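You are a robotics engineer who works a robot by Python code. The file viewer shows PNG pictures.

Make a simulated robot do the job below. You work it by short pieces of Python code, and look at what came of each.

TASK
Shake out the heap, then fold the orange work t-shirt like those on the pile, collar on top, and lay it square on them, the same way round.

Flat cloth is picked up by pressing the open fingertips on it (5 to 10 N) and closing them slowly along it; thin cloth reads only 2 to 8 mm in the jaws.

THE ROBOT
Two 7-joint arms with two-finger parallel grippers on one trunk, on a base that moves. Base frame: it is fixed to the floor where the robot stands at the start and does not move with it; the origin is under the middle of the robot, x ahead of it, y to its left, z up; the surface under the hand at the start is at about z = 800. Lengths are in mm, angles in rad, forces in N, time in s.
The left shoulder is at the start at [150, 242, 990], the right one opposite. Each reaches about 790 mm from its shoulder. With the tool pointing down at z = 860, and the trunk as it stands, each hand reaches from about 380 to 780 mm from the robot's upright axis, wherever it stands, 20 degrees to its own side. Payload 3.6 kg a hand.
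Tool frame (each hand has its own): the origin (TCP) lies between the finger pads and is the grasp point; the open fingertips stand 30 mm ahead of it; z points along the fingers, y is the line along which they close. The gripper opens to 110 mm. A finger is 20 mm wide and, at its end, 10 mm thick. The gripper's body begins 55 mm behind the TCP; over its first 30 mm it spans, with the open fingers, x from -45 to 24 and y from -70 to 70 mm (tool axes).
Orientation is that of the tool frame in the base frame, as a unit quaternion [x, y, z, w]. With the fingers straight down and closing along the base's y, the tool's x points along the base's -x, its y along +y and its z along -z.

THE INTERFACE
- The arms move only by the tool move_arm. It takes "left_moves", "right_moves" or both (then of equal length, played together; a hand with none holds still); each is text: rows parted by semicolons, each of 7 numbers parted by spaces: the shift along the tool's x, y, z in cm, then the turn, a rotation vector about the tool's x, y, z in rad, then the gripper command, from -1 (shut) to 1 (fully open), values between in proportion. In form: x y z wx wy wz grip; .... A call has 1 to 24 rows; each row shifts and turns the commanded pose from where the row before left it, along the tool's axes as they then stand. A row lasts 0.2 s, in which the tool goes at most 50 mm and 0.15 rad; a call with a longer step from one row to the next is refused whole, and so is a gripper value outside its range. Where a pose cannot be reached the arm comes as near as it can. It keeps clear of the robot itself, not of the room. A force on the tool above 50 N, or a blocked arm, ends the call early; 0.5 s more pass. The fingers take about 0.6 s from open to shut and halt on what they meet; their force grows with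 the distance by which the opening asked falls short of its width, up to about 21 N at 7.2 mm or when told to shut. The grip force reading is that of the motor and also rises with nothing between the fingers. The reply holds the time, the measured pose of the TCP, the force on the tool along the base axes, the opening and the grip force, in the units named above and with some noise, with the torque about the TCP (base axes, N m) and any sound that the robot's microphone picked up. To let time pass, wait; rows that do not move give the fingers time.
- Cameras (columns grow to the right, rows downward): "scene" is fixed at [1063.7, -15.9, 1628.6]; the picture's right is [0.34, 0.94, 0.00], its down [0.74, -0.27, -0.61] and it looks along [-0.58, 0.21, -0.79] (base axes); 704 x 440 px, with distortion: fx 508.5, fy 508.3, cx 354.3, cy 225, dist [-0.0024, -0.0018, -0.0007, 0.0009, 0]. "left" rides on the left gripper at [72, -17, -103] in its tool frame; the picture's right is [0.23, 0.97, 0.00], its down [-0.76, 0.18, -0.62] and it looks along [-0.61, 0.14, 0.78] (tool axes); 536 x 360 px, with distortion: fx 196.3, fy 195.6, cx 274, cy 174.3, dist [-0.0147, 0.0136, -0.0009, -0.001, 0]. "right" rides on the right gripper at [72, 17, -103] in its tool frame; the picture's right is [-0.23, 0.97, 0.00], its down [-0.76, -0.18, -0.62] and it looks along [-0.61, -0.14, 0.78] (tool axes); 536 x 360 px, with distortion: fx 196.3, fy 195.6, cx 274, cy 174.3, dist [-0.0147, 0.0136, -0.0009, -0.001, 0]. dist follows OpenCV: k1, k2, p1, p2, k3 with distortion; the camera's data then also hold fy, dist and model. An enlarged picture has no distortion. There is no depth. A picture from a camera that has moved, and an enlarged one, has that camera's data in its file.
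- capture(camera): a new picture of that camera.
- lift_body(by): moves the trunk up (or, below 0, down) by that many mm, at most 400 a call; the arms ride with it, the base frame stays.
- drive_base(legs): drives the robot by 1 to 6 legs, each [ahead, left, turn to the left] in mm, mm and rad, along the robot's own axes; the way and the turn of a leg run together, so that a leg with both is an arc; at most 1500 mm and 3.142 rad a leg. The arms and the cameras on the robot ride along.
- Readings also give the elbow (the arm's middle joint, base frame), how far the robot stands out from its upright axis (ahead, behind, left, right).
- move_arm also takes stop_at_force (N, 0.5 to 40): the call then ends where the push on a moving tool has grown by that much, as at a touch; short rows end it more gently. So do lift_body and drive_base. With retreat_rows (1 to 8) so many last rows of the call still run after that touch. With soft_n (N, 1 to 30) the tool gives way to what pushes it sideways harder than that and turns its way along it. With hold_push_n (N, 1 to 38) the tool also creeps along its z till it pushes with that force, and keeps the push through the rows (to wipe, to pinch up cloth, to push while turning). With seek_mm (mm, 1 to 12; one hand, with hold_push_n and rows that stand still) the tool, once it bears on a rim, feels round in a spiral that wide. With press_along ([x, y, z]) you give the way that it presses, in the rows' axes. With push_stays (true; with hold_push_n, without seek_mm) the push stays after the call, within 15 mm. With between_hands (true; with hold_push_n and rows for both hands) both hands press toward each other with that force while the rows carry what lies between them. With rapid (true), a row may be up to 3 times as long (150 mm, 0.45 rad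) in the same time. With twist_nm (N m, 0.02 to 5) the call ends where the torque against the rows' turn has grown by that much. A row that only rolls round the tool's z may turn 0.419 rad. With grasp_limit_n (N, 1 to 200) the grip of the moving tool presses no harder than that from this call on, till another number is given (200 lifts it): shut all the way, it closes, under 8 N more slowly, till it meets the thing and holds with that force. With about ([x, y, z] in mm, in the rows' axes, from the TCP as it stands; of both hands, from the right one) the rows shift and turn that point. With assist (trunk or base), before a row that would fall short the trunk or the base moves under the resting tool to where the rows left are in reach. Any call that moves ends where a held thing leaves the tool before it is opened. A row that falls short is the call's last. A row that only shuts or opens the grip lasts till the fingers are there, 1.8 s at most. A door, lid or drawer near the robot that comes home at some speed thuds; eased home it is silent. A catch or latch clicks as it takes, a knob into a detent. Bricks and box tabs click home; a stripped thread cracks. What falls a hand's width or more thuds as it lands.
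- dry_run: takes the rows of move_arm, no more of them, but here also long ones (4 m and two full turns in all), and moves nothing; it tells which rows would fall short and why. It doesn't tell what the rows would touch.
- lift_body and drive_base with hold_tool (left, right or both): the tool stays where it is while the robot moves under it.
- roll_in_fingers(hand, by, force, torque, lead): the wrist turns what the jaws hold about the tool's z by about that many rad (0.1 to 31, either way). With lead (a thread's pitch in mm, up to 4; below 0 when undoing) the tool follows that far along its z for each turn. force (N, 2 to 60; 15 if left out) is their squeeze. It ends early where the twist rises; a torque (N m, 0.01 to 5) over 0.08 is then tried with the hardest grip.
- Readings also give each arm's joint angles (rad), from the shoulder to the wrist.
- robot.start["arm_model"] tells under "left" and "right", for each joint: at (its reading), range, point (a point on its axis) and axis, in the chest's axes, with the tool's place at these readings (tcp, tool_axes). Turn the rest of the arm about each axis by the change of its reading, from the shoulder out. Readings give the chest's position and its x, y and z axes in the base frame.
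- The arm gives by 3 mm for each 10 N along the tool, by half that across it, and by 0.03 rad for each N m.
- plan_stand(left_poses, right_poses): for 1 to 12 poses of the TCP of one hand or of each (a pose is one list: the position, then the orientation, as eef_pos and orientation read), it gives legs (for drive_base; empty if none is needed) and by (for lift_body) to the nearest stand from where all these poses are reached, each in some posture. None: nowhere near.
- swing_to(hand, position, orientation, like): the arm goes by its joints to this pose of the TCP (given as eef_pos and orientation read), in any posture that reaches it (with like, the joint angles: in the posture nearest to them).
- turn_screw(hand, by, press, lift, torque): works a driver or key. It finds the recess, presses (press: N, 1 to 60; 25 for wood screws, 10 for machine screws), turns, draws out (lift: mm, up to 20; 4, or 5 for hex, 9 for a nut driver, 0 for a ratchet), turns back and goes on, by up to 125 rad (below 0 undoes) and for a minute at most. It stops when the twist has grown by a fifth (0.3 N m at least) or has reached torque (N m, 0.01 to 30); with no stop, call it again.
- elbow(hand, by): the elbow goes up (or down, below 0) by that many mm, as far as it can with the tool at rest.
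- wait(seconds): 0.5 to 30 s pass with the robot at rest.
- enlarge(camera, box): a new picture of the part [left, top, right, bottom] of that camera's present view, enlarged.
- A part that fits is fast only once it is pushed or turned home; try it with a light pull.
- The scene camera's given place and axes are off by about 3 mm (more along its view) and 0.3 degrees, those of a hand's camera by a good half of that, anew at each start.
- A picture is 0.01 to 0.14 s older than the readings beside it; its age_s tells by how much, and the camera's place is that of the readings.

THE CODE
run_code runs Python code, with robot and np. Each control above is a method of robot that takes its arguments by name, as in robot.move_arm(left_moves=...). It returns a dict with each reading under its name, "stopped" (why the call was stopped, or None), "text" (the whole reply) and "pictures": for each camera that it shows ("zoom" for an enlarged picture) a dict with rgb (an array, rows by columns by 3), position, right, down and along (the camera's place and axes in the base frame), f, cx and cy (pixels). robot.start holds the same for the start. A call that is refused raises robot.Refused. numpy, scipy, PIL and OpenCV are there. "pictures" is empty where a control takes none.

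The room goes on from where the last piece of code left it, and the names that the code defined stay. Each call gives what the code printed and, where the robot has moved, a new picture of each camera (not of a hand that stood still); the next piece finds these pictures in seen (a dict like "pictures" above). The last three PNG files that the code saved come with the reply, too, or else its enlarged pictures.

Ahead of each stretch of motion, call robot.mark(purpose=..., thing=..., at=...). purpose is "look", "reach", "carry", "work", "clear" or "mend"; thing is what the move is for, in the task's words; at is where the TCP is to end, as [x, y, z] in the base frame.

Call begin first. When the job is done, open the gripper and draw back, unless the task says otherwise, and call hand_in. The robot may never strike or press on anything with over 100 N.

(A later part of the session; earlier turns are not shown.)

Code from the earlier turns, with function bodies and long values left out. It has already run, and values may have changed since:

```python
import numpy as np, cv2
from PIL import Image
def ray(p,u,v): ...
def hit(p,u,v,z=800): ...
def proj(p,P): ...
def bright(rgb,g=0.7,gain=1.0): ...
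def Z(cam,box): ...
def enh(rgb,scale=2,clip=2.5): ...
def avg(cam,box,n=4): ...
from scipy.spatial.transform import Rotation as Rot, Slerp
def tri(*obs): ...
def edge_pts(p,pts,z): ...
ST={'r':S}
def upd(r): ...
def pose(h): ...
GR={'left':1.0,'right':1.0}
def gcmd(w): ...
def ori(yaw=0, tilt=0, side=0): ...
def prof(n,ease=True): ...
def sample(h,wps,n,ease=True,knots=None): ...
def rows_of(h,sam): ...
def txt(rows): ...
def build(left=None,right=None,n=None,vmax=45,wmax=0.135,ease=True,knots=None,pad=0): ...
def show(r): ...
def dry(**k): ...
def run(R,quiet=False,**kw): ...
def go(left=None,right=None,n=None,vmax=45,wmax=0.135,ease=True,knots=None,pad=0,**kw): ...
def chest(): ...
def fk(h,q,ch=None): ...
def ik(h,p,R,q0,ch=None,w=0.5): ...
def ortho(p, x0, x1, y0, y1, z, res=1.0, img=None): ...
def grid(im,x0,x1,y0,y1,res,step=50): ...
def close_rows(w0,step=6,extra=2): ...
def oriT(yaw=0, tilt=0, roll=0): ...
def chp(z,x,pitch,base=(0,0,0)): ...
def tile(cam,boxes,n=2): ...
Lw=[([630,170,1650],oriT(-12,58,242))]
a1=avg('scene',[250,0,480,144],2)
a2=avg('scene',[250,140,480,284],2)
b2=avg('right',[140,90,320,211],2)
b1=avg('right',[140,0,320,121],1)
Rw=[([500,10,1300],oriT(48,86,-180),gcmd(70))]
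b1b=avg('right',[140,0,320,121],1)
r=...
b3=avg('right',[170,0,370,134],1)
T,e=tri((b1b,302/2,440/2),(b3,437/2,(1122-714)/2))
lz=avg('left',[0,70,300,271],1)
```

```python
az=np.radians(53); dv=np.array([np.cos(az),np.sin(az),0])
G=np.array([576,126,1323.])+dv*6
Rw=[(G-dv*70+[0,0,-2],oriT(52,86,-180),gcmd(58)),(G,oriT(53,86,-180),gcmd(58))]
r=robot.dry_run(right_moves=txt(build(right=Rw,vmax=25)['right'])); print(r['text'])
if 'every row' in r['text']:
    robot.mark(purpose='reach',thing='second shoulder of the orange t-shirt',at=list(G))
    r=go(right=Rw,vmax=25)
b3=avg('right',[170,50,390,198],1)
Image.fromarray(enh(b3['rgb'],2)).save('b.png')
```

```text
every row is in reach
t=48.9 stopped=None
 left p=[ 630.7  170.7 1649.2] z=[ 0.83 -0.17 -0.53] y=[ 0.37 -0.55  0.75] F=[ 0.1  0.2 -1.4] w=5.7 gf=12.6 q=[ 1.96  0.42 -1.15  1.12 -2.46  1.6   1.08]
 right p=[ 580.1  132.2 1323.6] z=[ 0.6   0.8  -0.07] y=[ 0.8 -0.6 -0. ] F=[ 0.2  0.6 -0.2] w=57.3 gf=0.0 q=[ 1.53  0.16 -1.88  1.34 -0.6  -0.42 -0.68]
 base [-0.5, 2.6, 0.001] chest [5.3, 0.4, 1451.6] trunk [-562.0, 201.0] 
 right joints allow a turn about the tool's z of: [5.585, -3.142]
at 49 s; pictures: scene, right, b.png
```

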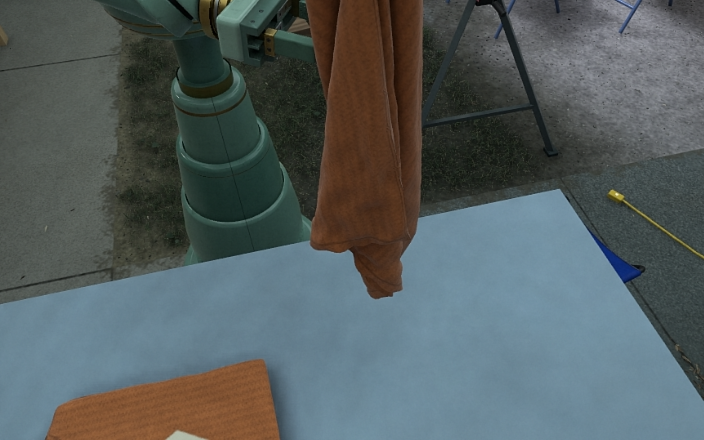

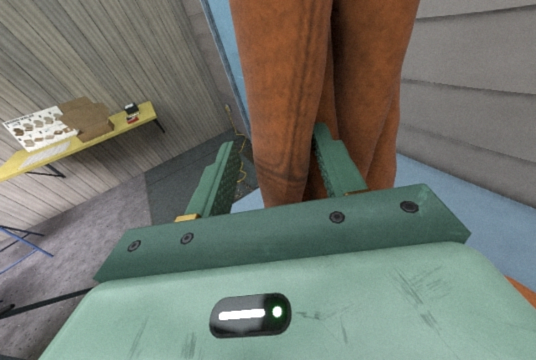

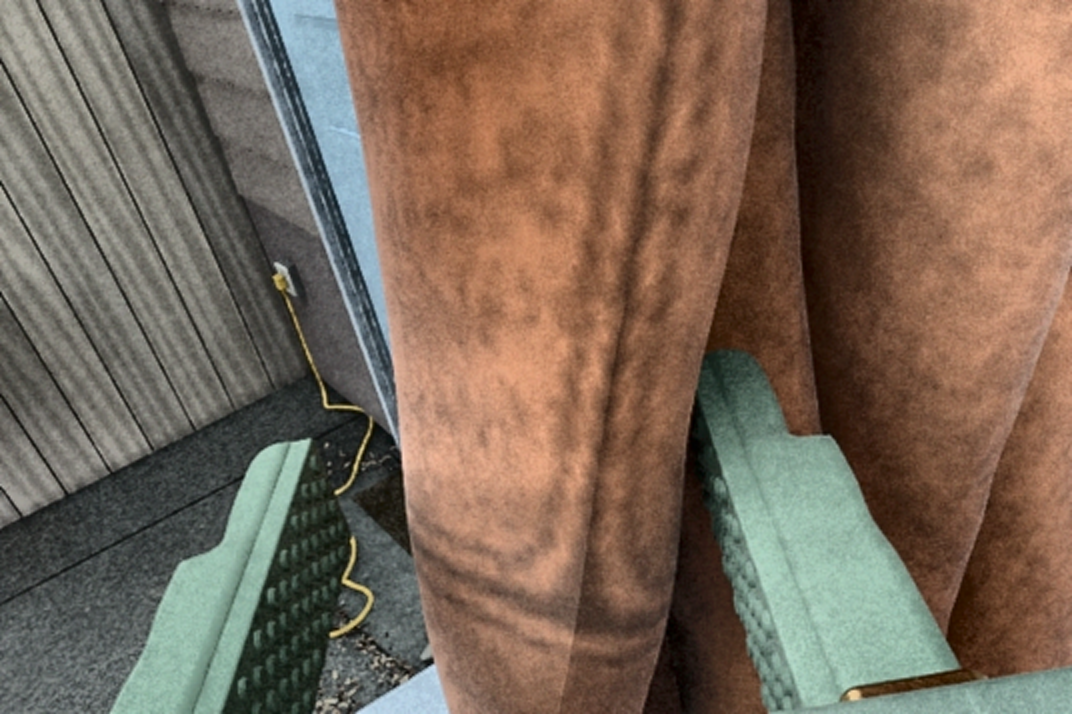

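```python
robot.mark(purpose='reach',thing='second shoulder of the orange t-shirt',at=list(G))
r=run({'right':close_rows(58,12,1)})
b3=avg('right',[170,50,390,198],1); Image.fromarray(enh(b3['rgb'],2)).save('b.png')
def tip(h):
    p,R=pose(h); return p+R.apply([0,0,20])
print(np.linalg.norm(tip('left')-tip('right')))
```

```text
t=61.2 stopped=None
 left p=[ 630.5  170.6 1649.3] z=[ 0.83 -0.17 -0.53] y=[ 0.37 -0.55  0.75] F=[-0.2  0.  -1.5] w=5.7 gf=13.1 q=[ 1.96  0.42 -1.15  1.12 -2.46  1.6   1.08]
 right p=[ 579.9  131.7 1323.5] z=[ 0.61  0.79 -0.07] y=[ 0.8  -0.61  0.01] F=[0.6 0.9 0. ] w=2.9 gf=7.8 q=[ 1.53  0.16 -1.88  1.35 -0.6  -0.43 -0.69]
 base [-0.5, 2.6, 0.001] chest [5.1, 0.3, 1451.6] trunk [-562.0, 201.0] 
 right joints allow a turn about the tool's z of: [5.585, -3.142]
321.84842335803495
at 61 s; pictures: scene, right, b.png
```

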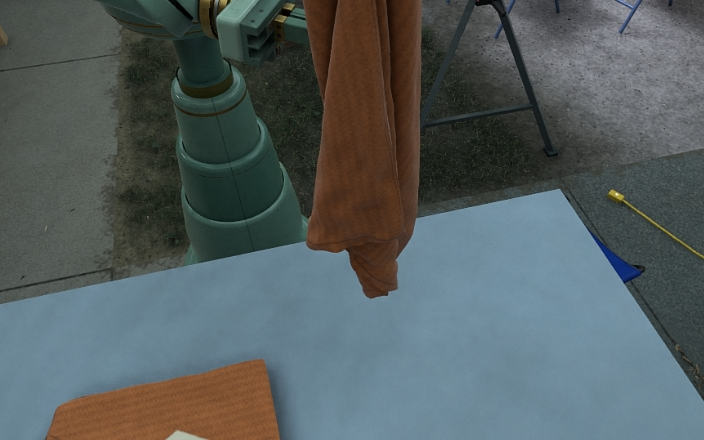

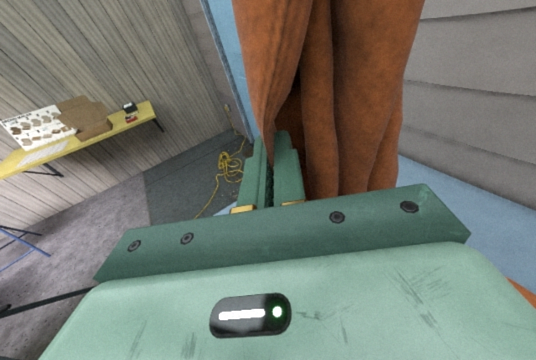

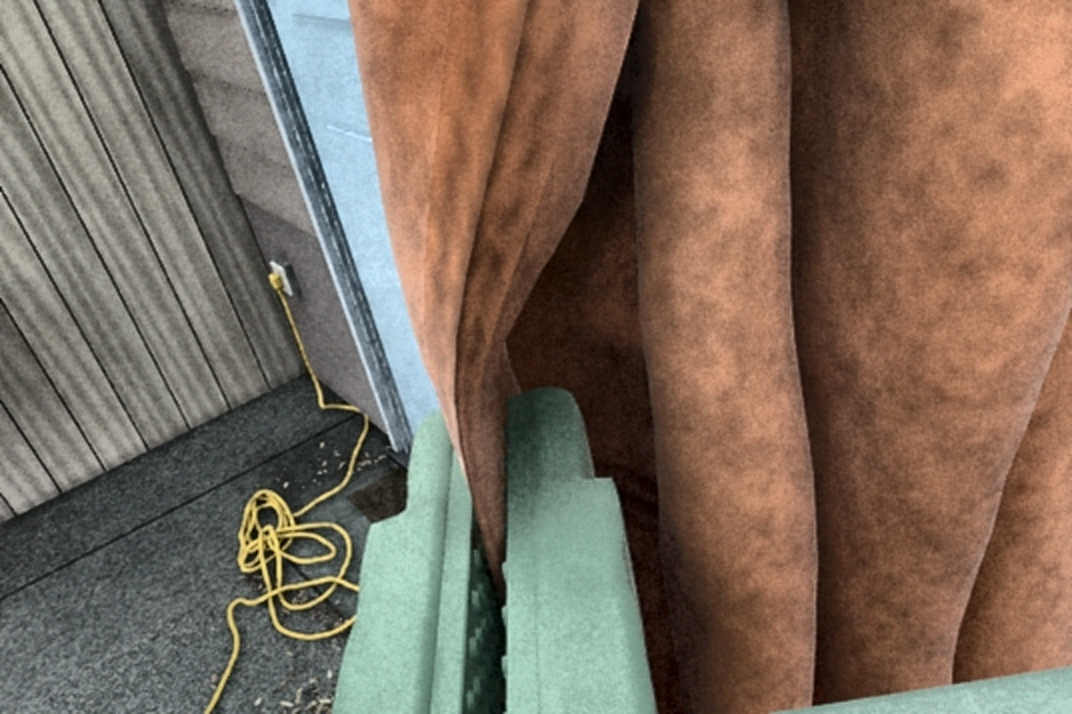

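```python
def both_path(Lt,Rt,Lo,Ro,n,d_mid=None):
    l0,r0=tip('left'),tip('right'); m0=(l0+r0)/2; m1=(np.array(Lt)+np.array(Rt))/2
    v0=r0-l0; v1=np.array(Rt,float)-np.array(Lt); d0,d1=np.linalg.norm(v0),np.linalg.norm(v1)
    ax=np.cross(v0,v1); ang=np.arctan2(np.linalg.norm(ax),v0@v1); ax=ax/max(np.linalg.norm(ax),1e-9)
    sl=Slerp([0,1],Rot.concatenate([pose('left')[1],Lo])); sr=Slerp([0,1],Rot.concatenate([pose('right')[1],Ro]))
    A=[];B=[]
    for s in np.clip(prof(n),0,1):
        d=d0+(d1-d0)*s-(d_mid or 0)*4*s*(1-s); v=Rot.from_rotvec(ax*ang*s).apply(v0/d0)*d; m=m0+(m1-m0)*s
        a,b=sl(s),sr(s)
        A.append((m-v/2-a.apply([0,0,20]),a,GR['left'])); B.append((m+v/2-b.apply([0,0,20]),b,GR['right']))
    return {'left':rows_of('left',A),'right':rows_of('right',B)}
def chk(R):
    print('rows',len(next(iter(R.values()))),{h:(np.linalg.norm(v[:,:3],axis=1).max().round(1),np.linalg.norm(v[:,3:6],axis=1).max().round(3)) for h,v in R.items()})
    r=robot.dry_run(**{h+'_moves':txt(v) for h,v in R.items()}); print(r['text'].split('\n')[0]); return 'every row' in r['text']
R=both_path([475,245,1515],[661,-21,1515],oriT(20,48,280),oriT(38,55,-90),18,15)
if chk(R):
    robot.mark(purpose='work',thing='spread the orange t-shirt by its shoulders',at=[650,-30,1527])
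    r=run(R)
```

```text
rows 18 {'left': (np.float64(1.7), np.float64(0.073)), 'right': (np.float64(2.0), np.float64(0.105))}
every row is in reach
t=65.3 stopped=None
 left p=[ 461.3  239.8 1528.6] z=[ 0.7   0.26 -0.67] y=[0.56 0.38 0.74] F=[ 0.4 -0.6 -0.4] w=5.0 gf=21.7 q=[ 2.15  0.81 -1.53  2.01 -2.65  2.2   2.4 ]
 right p=[ 650.5  -31.2 1526.5] z=[ 0.64  0.51 -0.58] y=[0.46 0.35 0.82] F=[-0.2  1.5 -0.5] w=2.9 gf=7.6 q=[ 2.14  0.25 -1.99  1.04 -1.22  0.79 -1.72]
 base [-0.5, 2.6, 0.001] chest [5.4, -0.1, 1448.3] trunk [-562.0, 201.0] 
 left joints allow a turn about the tool's z of: [5.934, -0.698] | right joints allow a turn about the tool's z of: [5.061, -1.222]
at 65 s; pictures: scene, right, left
```

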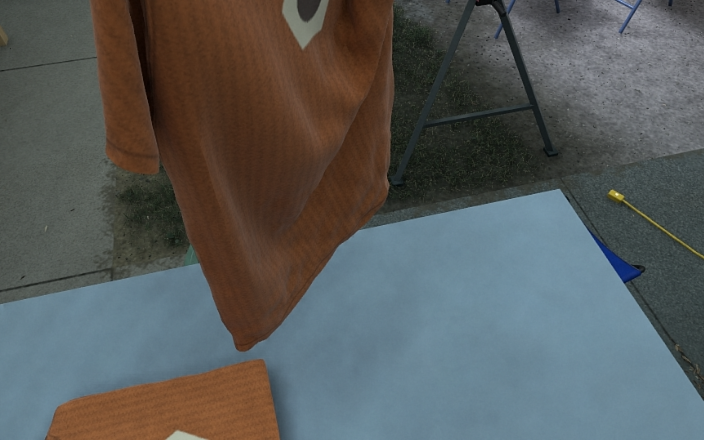

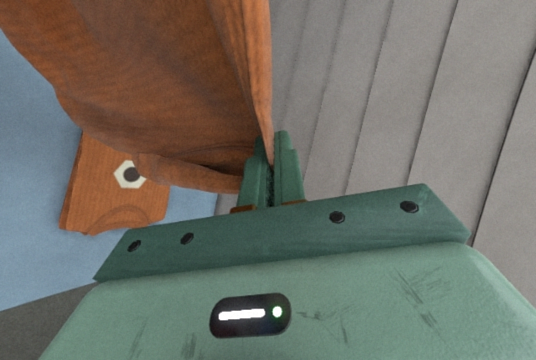

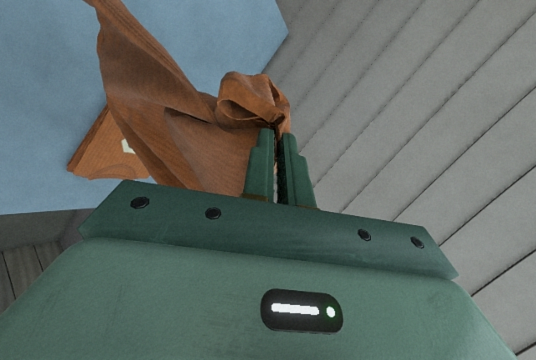

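```python
a1=avg('scene',[60,0,460,250],1); a2=avg('scene',[60,130,460,380],1)
Image.fromarray(np.vstack([enh(a1['rgb'],1.5),enh(a2['rgb'],1.5)])).save('a.png')
l1=avg('left',[60,0,360,201],1); l2=avg('left',[190,60,330,154],1)
Image.fromarray(np.vstack([enh(l1['rgb'],2),enh(l2['rgb'],2)])).save('b.png')
r1=avg('right',[0,0,330,221],1); Image.fromarray(enh(r1['rgb'],2.5)).save('c.png')
```

```text
at 68 s; pictures: a.png, b.png, c.png
```

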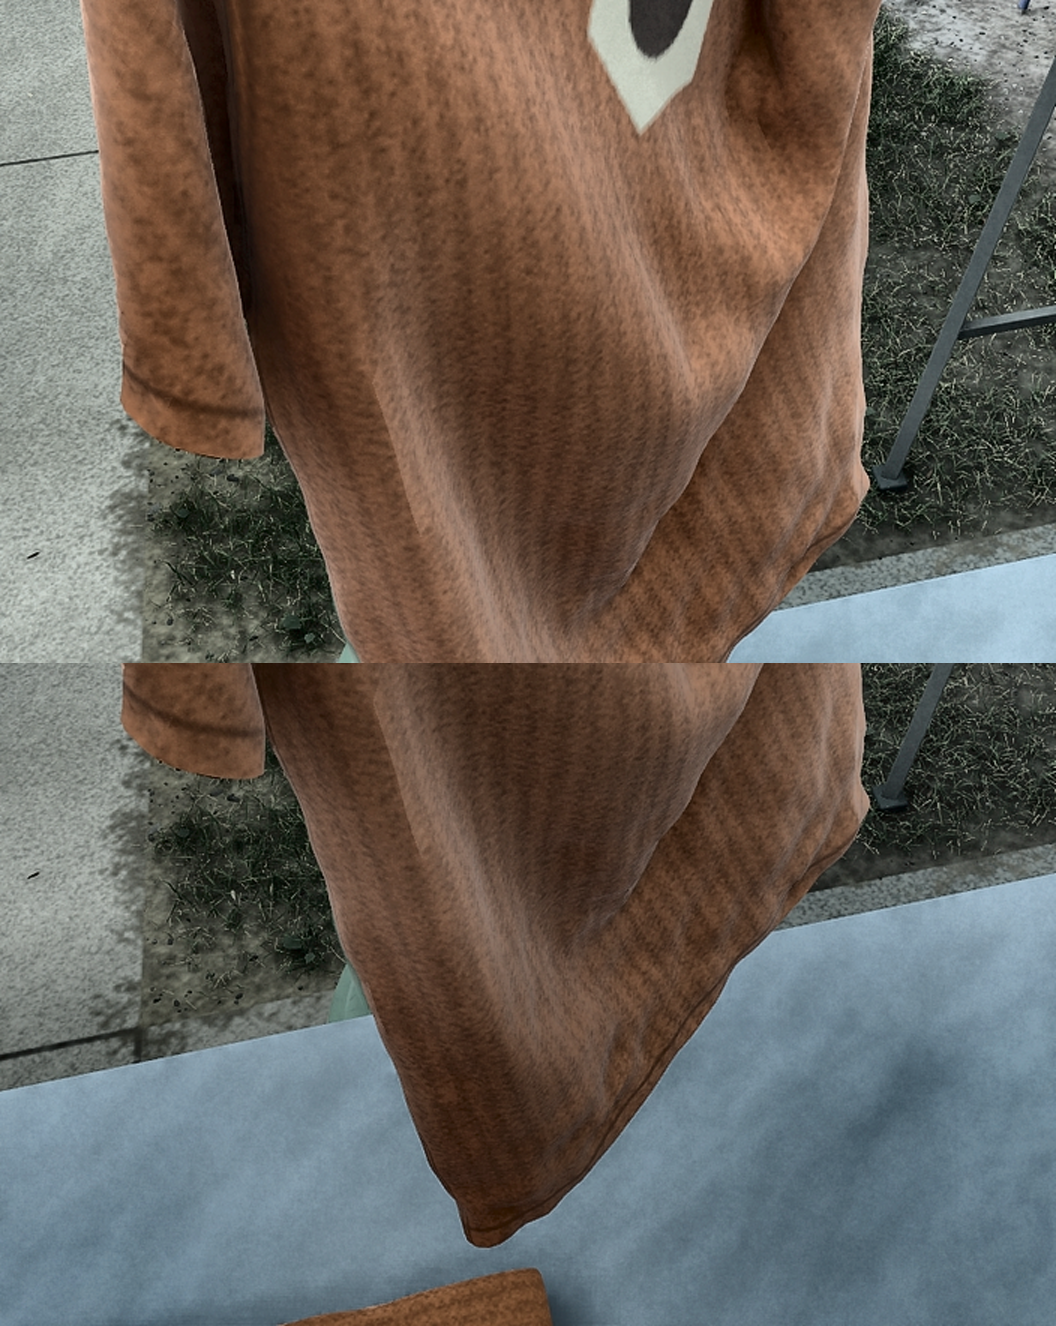

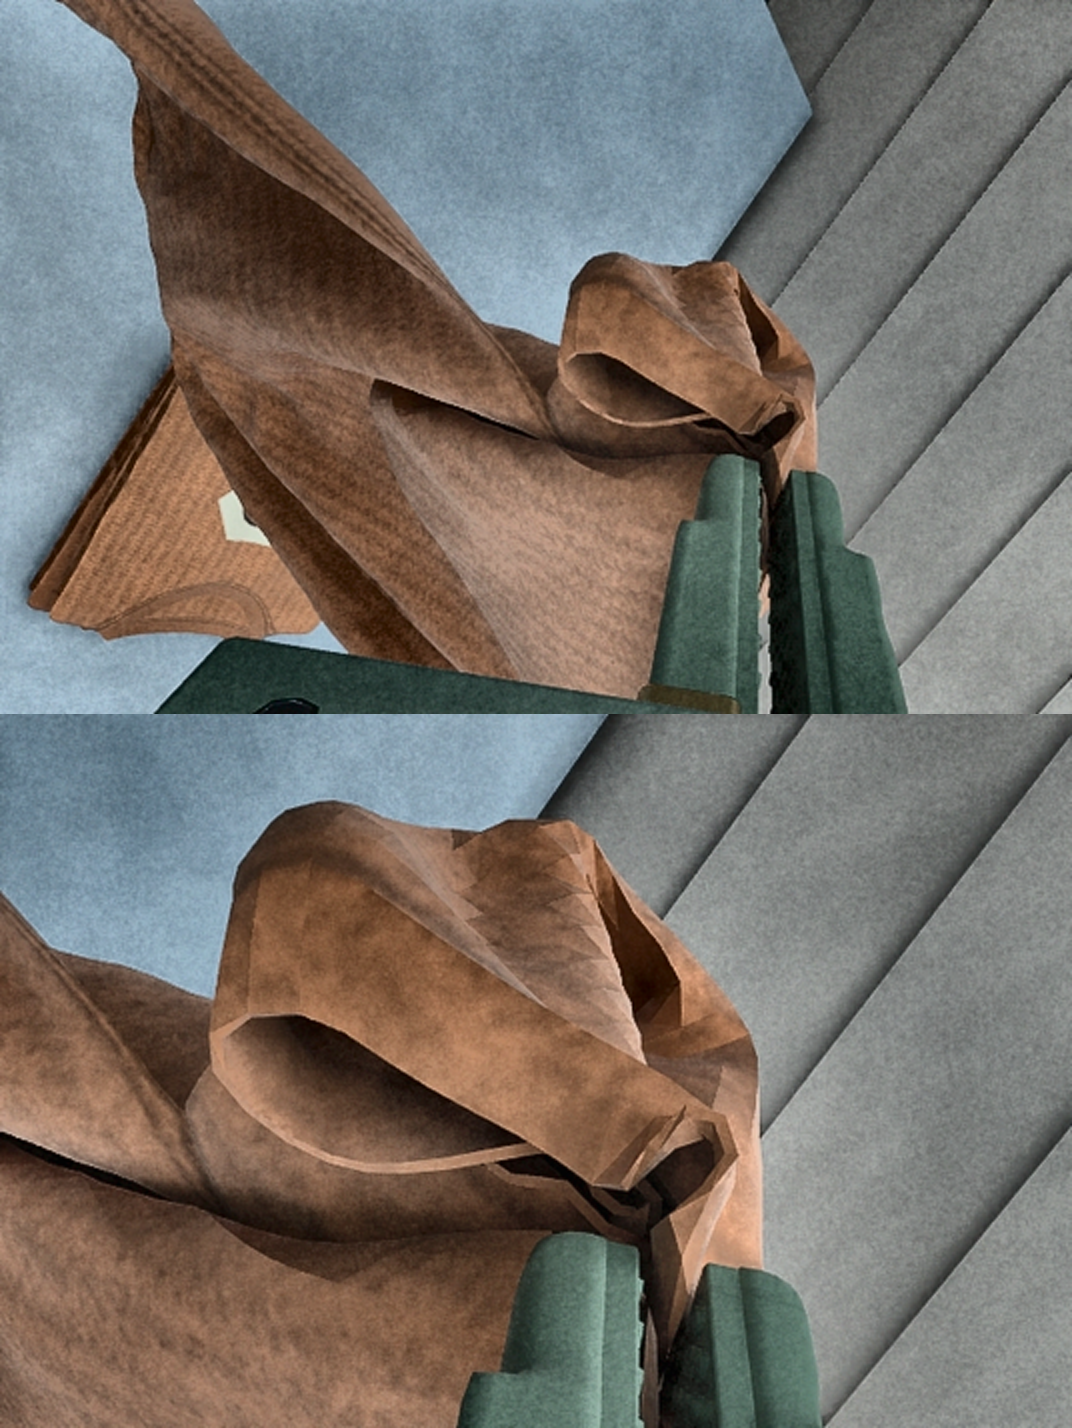

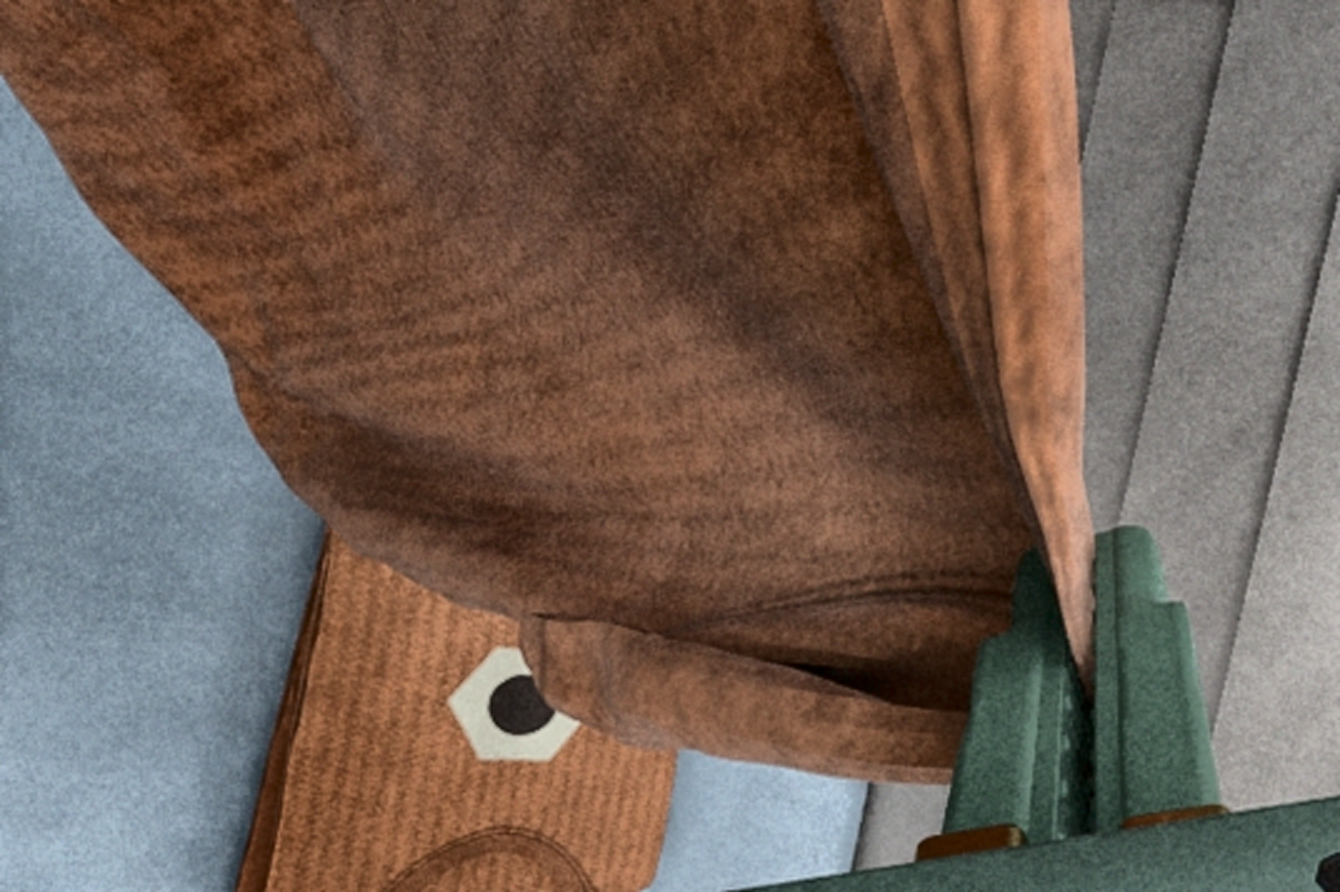

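```python
R=both_path([535,0,1345],[605,-85,1640],oriT(-45,78,190),oriT(38,60,-95),16,5)
if chk(R):
    robot.mark(purpose='mend',thing='sleeve caught with the shoulder of the orange t-shirt',at=[440,105,1320])
    r=run(R)
    p,Q=pose('left')
    rows=np.vstack([[np.r_[np.zeros(6),gcmd(70)]]])
    r=run({'left':rows},quiet=True)
    r=go(left=[(p-Q.apply([0,0,70])+[0,0,-12],oriT(-47,82,185),gcmd(70)),([435,115,1315],oriT(-50,86,180),gcmd(70))],vmax=35,pad=3)
```

```text
rows 16 {'left': (np.float64(2.4), np.float64(0.177)), 'right': (np.float64(1.6), np.float64(0.009))}
left hand would fall short: row 7, 8, 9, 10, 11, 12, 13, 14, 15, 16 (row 7: joint 5, 7 at its end (1 is at the shoulder); short by 13.0 mm and 0.087 rad; another posture of the arm reaches the last pose; with assist the robot looks for a place from which the rows are in reach)
at 68 s; pictures: scene
```

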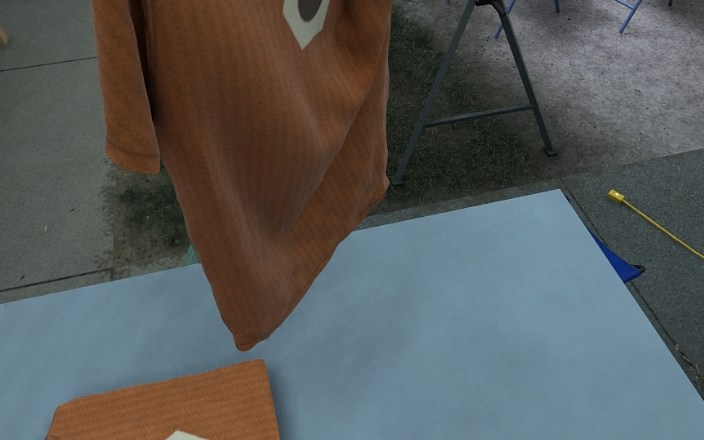

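```python
def both_path(Lt,Rt,Lo,Ro,n,d_mid=None):
    l0,r0=tip('left'),tip('right'); m0=(l0+r0)/2; m1=(np.array(Lt)+np.array(Rt))/2
    v0=r0-l0; v1=np.array(Rt,float)-np.array(Lt); d0,d1=np.linalg.norm(v0),np.linalg.norm(v1)
    ax=np.cross(v0,v1); ang=np.arctan2(np.linalg.norm(ax),v0@v1); ax=ax/max(np.linalg.norm(ax),1e-9)
    def SL(h,o):
        Q=[pose(h)[1]]+(o if isinstance(o,list) else [o]); t=np.r_[0,np.cumsum([max((Q[i].inv()*Q[i+1]).magnitude(),1e-4) for i in range(len(Q)-1)])]
        return Slerp(t/t[-1],Rot.concatenate(Q))
    sl=SL('left',Lo); sr=SL('right',Ro)
    A=[];B=[]
    for s in np.clip(prof(n),0,1):
        d=d0+(d1-d0)*s-(d_mid or 0)*4*s*(1-s); v=Rot.from_rotvec(ax*ang*s).apply(v0/d0)*d; m=m0+(m1-m0)*s
        a,b=sl(s),sr(s)
        A.append((m-v/2-a.apply([0,0,20]),a,GR['left'])); B.append((m+v/2-b.apply([0,0,20]),b,GR['right']))
    return {'left':rows_of('left',A),'right':rows_of('right',B)}
def track(h,rows,ch=None,every=3):
    p,Q=pose(h); q=np.array(ST['r'][h+'_joint angles'])
    for i,r in enumerate(rows):
        p=p+Q.apply(r[:3]*10); Q=Q*Rot.from_rotvec(r[3:6]); q,e=ik(h,p,Q,q,ch)
        if i%every==every-1 or i==len(rows)-1: print(i+1,p.round(),q.round(2),round(e,1),'elbow',fk(h,q,ch)[2][3].round())
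track('left',R['left'])
for Lo in ([oriT(-20,48,280),oriT(-45,78,190)],[oriT(-10,48,240),oriT(-45,70,180)],[oriT(-45,78,180)]):
    R=both_path([535,0,1345],[605,-85,1640],Lo,oriT(38,60,-95),22,5); chk(R); track('left',R['left'],every=6)
```

```text
3 [ 461.  220. 1501.] [ 2.1   0.83 -1.58  2.17 -2.76  2.08  2.38] 0.0 elbow [ 227.  452. 1562.]
6 [ 466.  175. 1450.] [ 2.46  0.67 -2.25  2.36 -2.86  1.5   2.77] 0.0 elbow [ 205.  417. 1635.]
9 [ 479.  124. 1405.] [ 2.53  0.47 -2.4   2.28 -2.86  1.12  2.69] 60.4 elbow [ 210.  364. 1669.]
12 [ 500.   66. 1370.] [ 0.61  0.48 -0.52  2.13 -2.86  1.05  0.5 ] 42.2 elbow [ 206.  372. 1228.]
15 [ 519.   19. 1351.] [ 0.72  0.4  -0.7   1.99 -2.84  0.98  0.22] 0.0 elbow [ 234.  345. 1239.]
16 [ 521.   14. 1349.] [ 0.75  0.4  -0.72  1.96 -2.8   0.96  0.18] 0.0 elbow [ 239.  346. 1244.]
rows 22 {'left': (np.float64(1.7), np.float64(0.135)), 'right': (np.float64(1.1), np.float64(0.006))}
left hand would fall short: row 14, 15, 16, 17, 18, 19, 20, 21 (row 14: joint 5 at its end (1 is at the shoulder); short by 12.0 mm and 0.087 rad; another posture of the arm reaches the last pose; with assist the robot looks for a place from which the rows are in reach)
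6 [ 466.  204. 1478.] [ 1.84  0.98 -1.3   2.13 -2.36  1.65  2.17] 0.0 elbow [ 213.  485. 1505.]
12 [ 480.  133. 1414.] [ 1.65  0.93 -1.46  2.27 -2.76  1.26  1.93] 0.0 elbow [ 234.  474. 1466.]
18 [ 507.   51. 1364.] [ 0.86  0.59 -0.82  2.09 -2.86  1.03  0.72] 13.0 elbow [ 241.  399. 1285.]
22 [ 521.   14. 1349.] [ 0.84  0.48 -0.85  1.96 -2.8   0.88  0.36] 0.0 elbow [ 248.  368. 1269.]
rows 22 {'left': (np.float64(1.7), np.float64(0.137)), 'right': (np.float64(1.1), np.float64(0.006))}
left hand would fall short: row 16, 17, 18 (row 16: joint 5 at its end (1 is at the shoulder); short by 4.0 mm and 0.035 rad; another posture of the arm reaches the last pose; with assist the robot looks for a place from which the rows are in reach)
6 [ 465.  199. 1477.] [ 2.01  0.86 -1.51  2.16 -2.58  1.87  2.1 ] 0.0 elbow [ 229.  459. 1543.]
12 [ 480.  130. 1416.] [ 1.85  0.82 -1.6   2.21 -2.64  1.44  1.68] 0.0 elbow [ 250.  451. 1510.]
18 [ 507.   50. 1366.] [ 1.38  0.72 -1.36  2.09 -2.86  1.03  0.98] 2.7 elbow [ 274.  426. 1402.]
22 [ 522.   13. 1352.] [ 1.41  0.65 -1.47  1.95 -2.75  0.74  0.75] 0.0 elbow [ 287.  408. 1406.]
rows 22 {'left': (np.float64(1.6), np.float64(0.129)), 'right': (np.float64(1.1), np.float64(0.006))}
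left hand would fall short: row 9, 10, 11, 12, 13, 14, 15, 16, 17, 18, 19, 20, 21 (row 9: joint 5, 7 at its end (1 is at the shoulder); short by 9.0 mm and 0.07 rad; another posture of the arm reaches the last pose; with assist the robot looks for a place from which the rows are in reach)
6 [ 462.  197. 1473.] [ 2.18  0.8  -1.82  2.3  -2.86  1.88  2.44] 0.0 elbow [ 224.  446. 1576.]
12 [ 477.  129. 1409.] [ 2.67  0.21 -2.55  2.3  -2.86  1.13  2.94] 60.0 elbow [ 190.  291. 1710.]
18 [ 506.   50. 1362.] [ 0.59  0.38 -0.51  2.08 -2.86  1.03  0.16] 26.7 elbow [ 205.  345. 1214.]
22 [ 521.   14. 1349.] [ 0.74  0.4  -0.71  1.96 -2.8   0.97 -0.  ] 0.0 elbow [ 238.  344. 1243.]
at 68 s; pictures: scene
```

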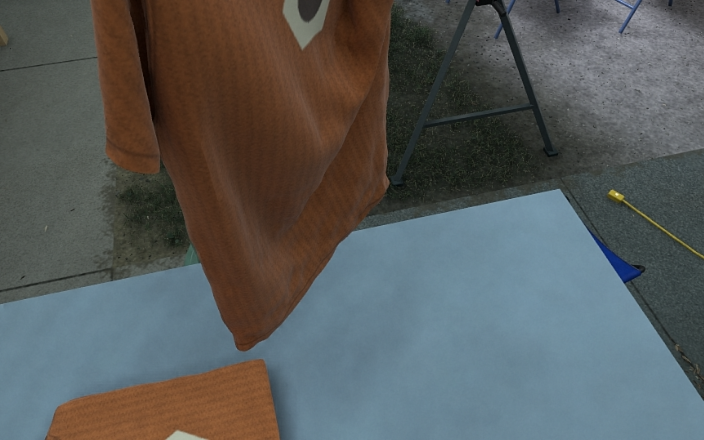

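```python
def endpose(h,rows):
    p,Q=pose(h)
    for r in rows: p=p+Q.apply(r[:3]*10); Q=Q*Rot.from_rotvec(r[3:6])
    return p,Q
Lo=[oriT(-20,48,240),oriT(-58,72,180)]
R=both_path([560,85,1340],[615,10,1632],Lo,oriT(40,64,-95),18,5); chk(R); track('left',R['left'],every=6)
p,Q=endpose('left',R['left']); pb=np.array([478,205,1325.]); Qb=oriT(-58,80,180)
back=np.r_[Q.inv().apply(pb-p)/10,(Q.inv()*Qb).as_rotvec(),0]
R2={'left':np.vstack([R['left'],back]),'right':np.vstack([R['right'],np.r_[np.zeros(6),-1]])}; chk(R2); track('left',R2['left'],every=19)
```

```text
rows 18 {'left': (np.float64(1.7), np.float64(0.187)), 'right': (np.float64(1.1), np.float64(0.012))}
every row is in reach
6 [ 474.  214. 1461.] [ 1.92  0.99 -1.48  2.17 -2.48  1.63  1.91] 0.0 elbow [ 209.  486. 1515.]
12 [ 510.  156. 1385.] [ 1.64  1.03 -1.57  2.11 -2.44  0.79  1.2 ] 0.0 elbow [ 210.  494. 1459.]
18 [ 550.  101. 1346.] [ 1.96  0.74 -2.24  1.74 -2.19 -0.22  0.89] 0.0 elbow [ 260.  435. 1521.]
rows 19 {'left': (np.float64(12.8), np.float64(0.187)), 'right': (np.float64(1.1), np.float64(0.012))}
every row is in reach
19 [ 478.  205. 1325.] [ 1.96  1.15 -2.34  1.95 -2.28 -0.43  0.83] 0.0 elbow [ 168.  518. 1482.]
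at 68 s; pictures: scene
```

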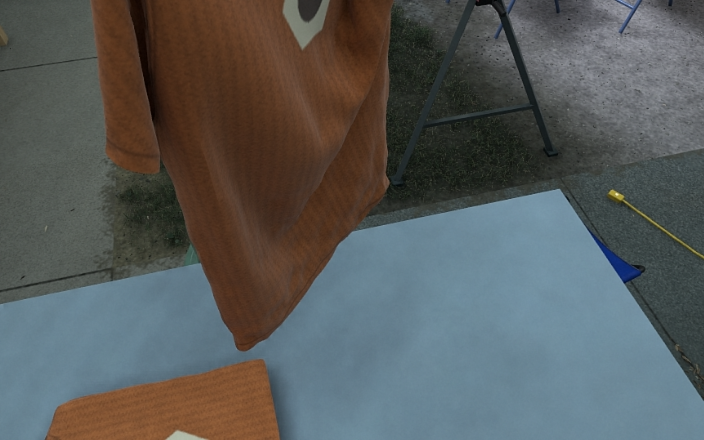

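```python
R=both_path([560,85,1340],[615,10,1632],Lo,oriT(40,64,-95),24,5)
if chk(R):
    robot.mark(purpose='mend',thing='sleeve caught with the shoulder of the orange t-shirt',at=list(pb))
    r=run(R)
    if not r['stopped']:
        r=run({'left':np.array([np.r_[np.zeros(6),gcmd(70)]])},quiet=True)
        r=go(left=[(pb,Qb,gcmd(70))],vmax=35,pad=5)
```

```text
rows 24 {'left': (np.float64(1.2), np.float64(0.133)), 'right': (np.float64(0.8), np.float64(0.008))}
every row is in reach
t=73.0 stopped=None
 left p=[ 549.5  100.1 1350.5] z=[ 0.51 -0.81 -0.29] y=[-0.85 -0.53  0.  ] F=[ 0.8 -0.7  7.1] w=5.0 gf=20.7 q=[ 2.03  0.7  -2.35  1.75 -1.89 -0.3   0.69]
 right p=[ 600.6   -0.9 1638.7] z=[ 0.69  0.58 -0.44] y=[0.38 0.22 0.9 ] F=[-0.5  1.8 -8.1] w=3.4 gf=21.3 q=[ 2.32  0.26 -1.93  1.13 -1.24  0.76 -1.52]
 base [-0.5, 2.6, 0.001] chest [5.3, -0.1, 1448.8] trunk [-562.0, 201.0] 
 left joints allow a turn about the tool's z of: [4.363, -2.269] | right joints allow a turn about the tool's z of: [5.061, -1.396]
t=76.7 stopped=None
 left p=[ 477.7  204.7 1323. ] z=[ 0.52 -0.83 -0.19] y=[-0.85 -0.53 -0.  ] F=[-0.1  0.   0.1] w=70.1 gf=0.0 q=[ 1.96  1.15 -2.34  1.95 -2.3  -0.42  0.84]
 right p=[ 600.3   -1.1 1640.1] z=[ 0.69  0.58 -0.44] y=[0.39 0.22 0.9 ] F=[ 0.4  1.  -1.2] w=2.7 gf=21.5 q=[ 2.32  0.26 -1.92  1.13 -1.24  0.76 -1.52]
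 base [-0.5, 2.6, 0.001] chest [5.3, 0.0, 1450.0] trunk [-562.0, 201.0] 
 left joints allow a turn about the tool's z of: [4.189, -2.269]
at 77 s; pictures: scene, right, left
```

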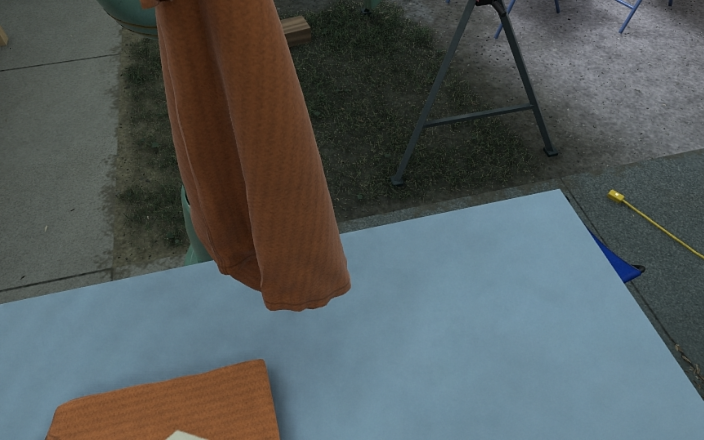

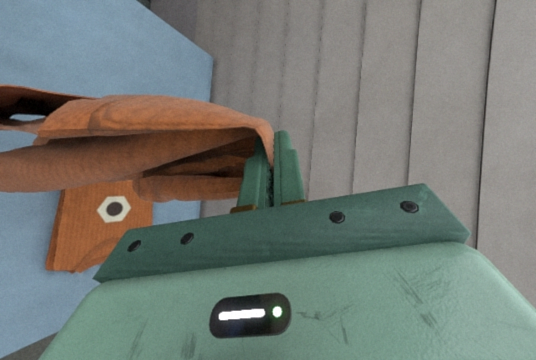

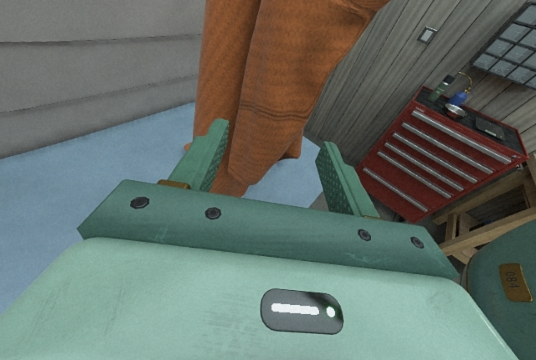

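```python
l1=avg('left',[170,0,420,168],1); Image.fromarray(enh(l1['rgb'],2.5)).save('a.png')
r1=avg('right',[0,60,200,194],1); r2=avg('right',[130,70,330,204],1); Image.fromarray(np.vstack([enh(r1['rgb'],2),enh(r2['rgb'],2)])).save('b.png')
```

```text
at 78 s; pictures: a.png, b.png
```

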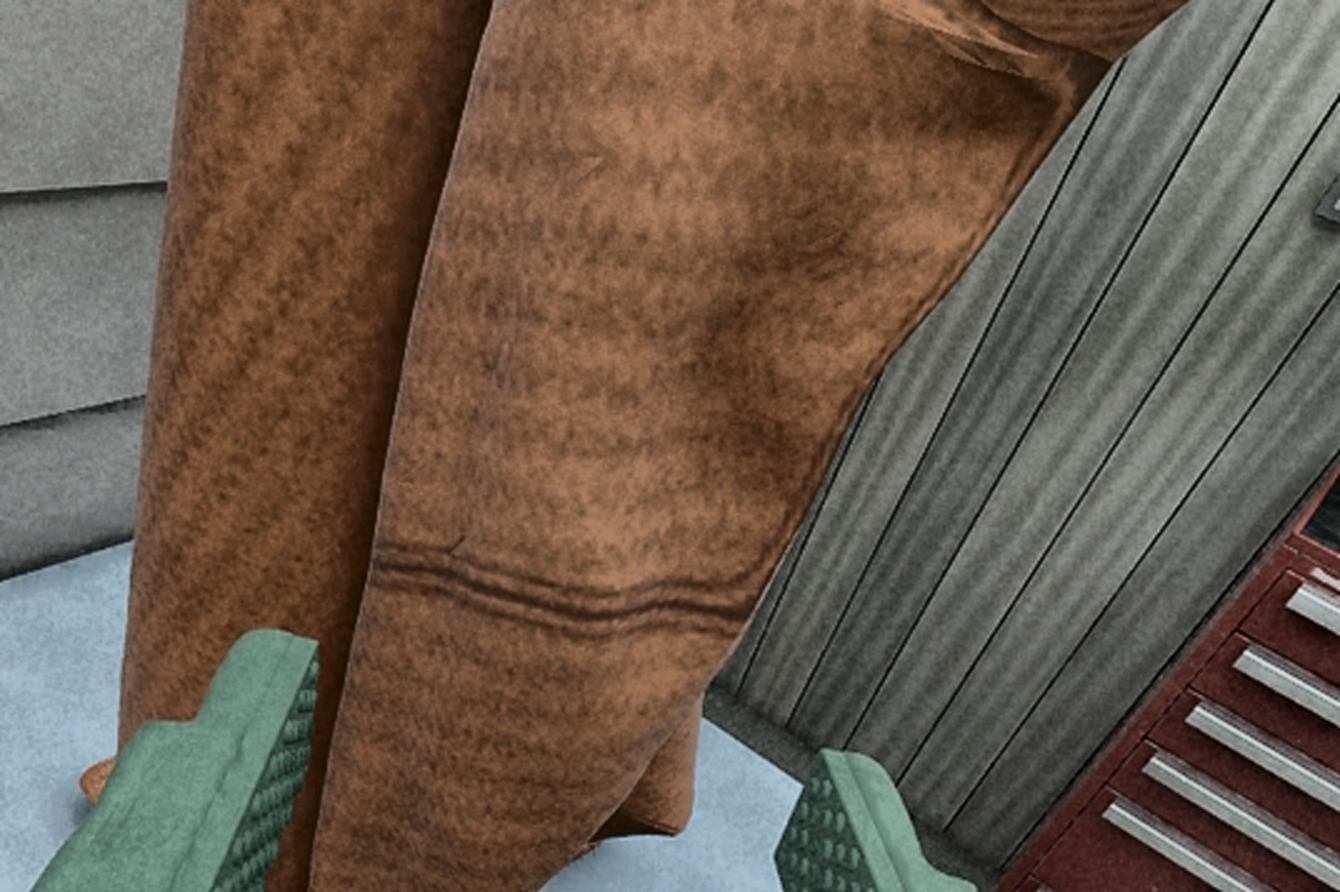

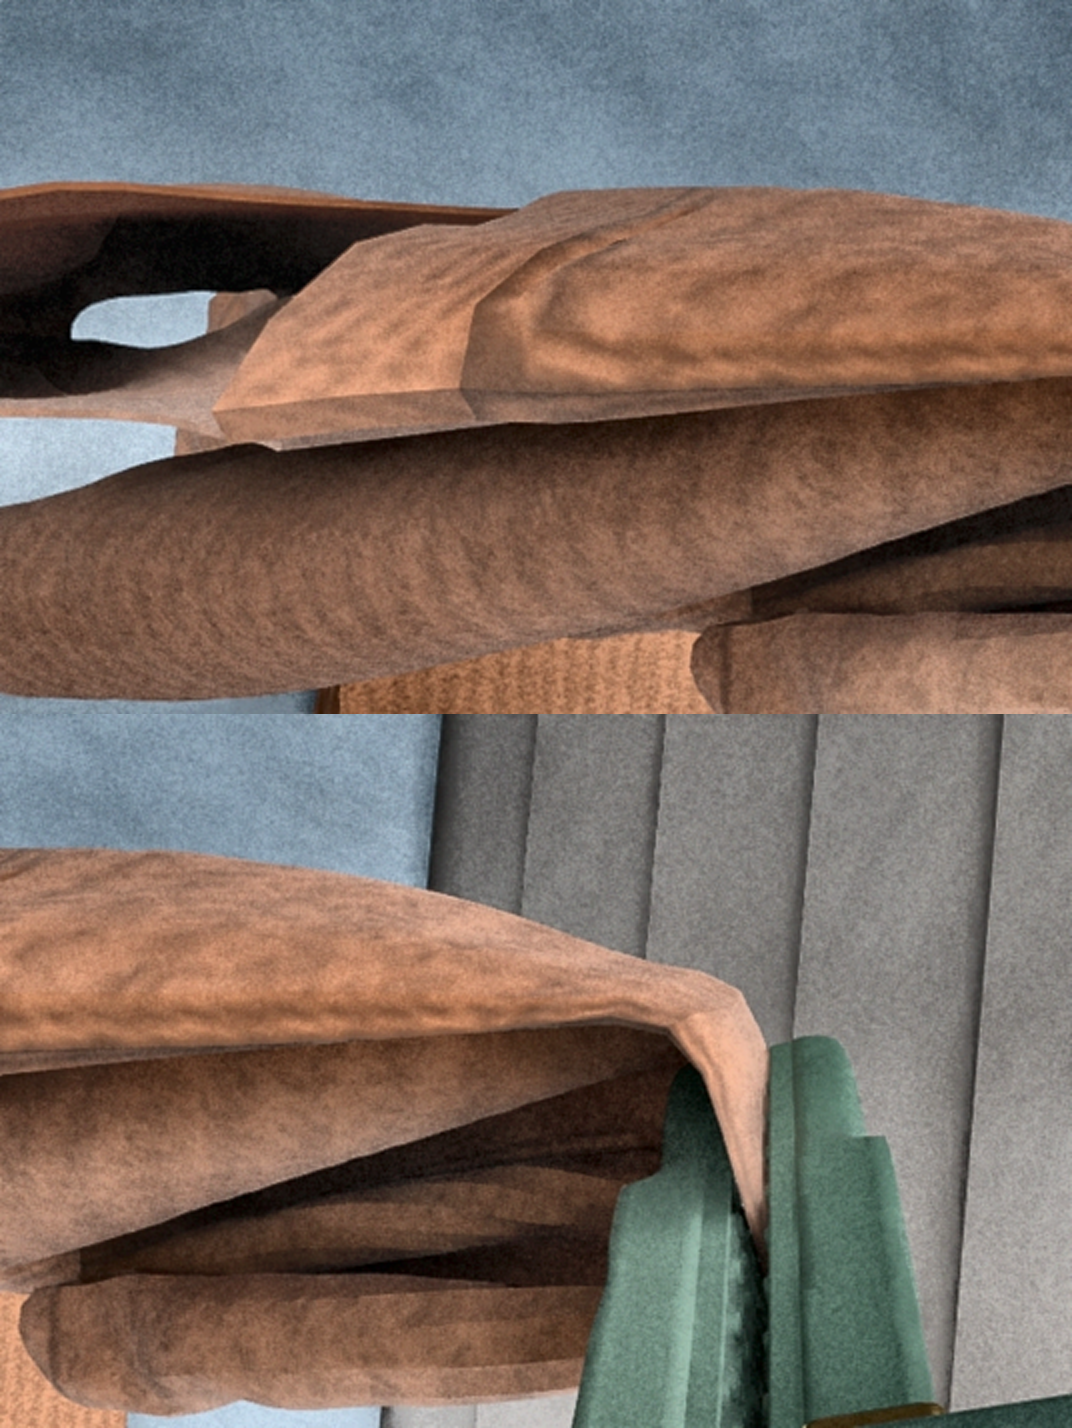

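```python
print(l1['position'],r1['position'],tip('right'))
for z in (1290,1270,1250,1230): print(z,hit(l1,752/2.5,612/2.5,z).round(),hit(l1,375/2.5,570/2.5,z).round())
rr=robot.capture(camera='right')['pictures']['right']
for z in (1290,1270,1250,1230): print(proj(rr,hit(l1,752/2.5,612/2.5,z)))
for z in (1500,1450,1400,1350): print('collar',z,hit(r1,215/2,410/2,z).round(),hit(r1,0,195/2,z).round(),hit(r1,0,410/2,z).round(), hit(l1,1115/2.5,62/2.5,z-20).round())
```

```text
[ 444.9  289.2 1413.3] [ 491.    -1.  1705.3] [ 614.068   10.484 1631.368]
1290 [ 503.   72. 1290.] [ 566.  132. 1290.]
1270 [ 513.   37. 1270.] [ 586.  107. 1270.]
1250 [ 522.    2. 1250.] [ 606.   81. 1250.]
1230 [ 532.  -33. 1230.] [ 625.   56. 1230.]
[-55.495  82.268]
[-33.38  120.267]
[-16.658 151.139]
[ -3.38  177.005]
collar 1500 [ 525.   12. 1500.] [ 509.   34. 1500.] [ 509.   10. 1500.] [ 275. 1218. 1480.]
collar 1450 [ 533.   15. 1450.] [ 514.   43. 1450.] [ 513.   12. 1450.] [ 402.  522. 1430.]
collar 1400 [ 542.   18. 1400.] [ 518.   52. 1400.] [ 517.   15. 1400.] [ 530. -174. 1380.]
collar 1350 [ 550.   21. 1350.] [ 523.   60. 1350.] [ 522.   18. 1350.] [ 657. -870. 1330.]
at 78 s; pictures: none, as the robot has not moved
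```

```python
Rw=[([585,-5,1642],oriT(-3,56,-138))]
R=build(right=Rw,wmax=0.11,pad=5)
if chk(R):
    robot.mark(purpose='work',thing='turn the hanging t-shirt to bring its first shoulder to the left hand',at=Rw[0][0])
    r=run(R)
    r=upd(robot.wait(seconds=1.5))
    l1=avg('left',[120,0,420,201],1); Image.fromarray(enh(l1['rgb'],2.5)).save('a.png')
```

```text
rows 20 {'right': (np.float64(0.1), np.float64(0.109))}
every row is in reach
t=82.3 stopped=None
 left p=[ 477.6  204.9 1323. ] z=[ 0.52 -0.83 -0.19] y=[-0.85 -0.53 -0.  ] F=[-0.1  0.1  0.2] w=70.1 gf=0.1 q=[ 1.96  1.15 -2.34  1.95 -2.3  -0.42  0.84]
 right p=[ 585.    -5.2 1641.9] z=[ 0.83 -0.04 -0.56] y=[ 0.33 -0.76  0.55] F=[ 0.5  0.7 -0.9] w=2.7 gf=20.9 q=[ 2.53 -0.09 -2.22  0.97 -1.57  1.25 -0.07]
 base [-0.5, 2.6, 0.001] chest [5.2, 0.3, 1448.8] trunk [-562.0, 201.0] 
 right joints allow a turn about the tool's z of: [2.967, -2.793]
at 84 s; pictures: scene, right, a.png
```

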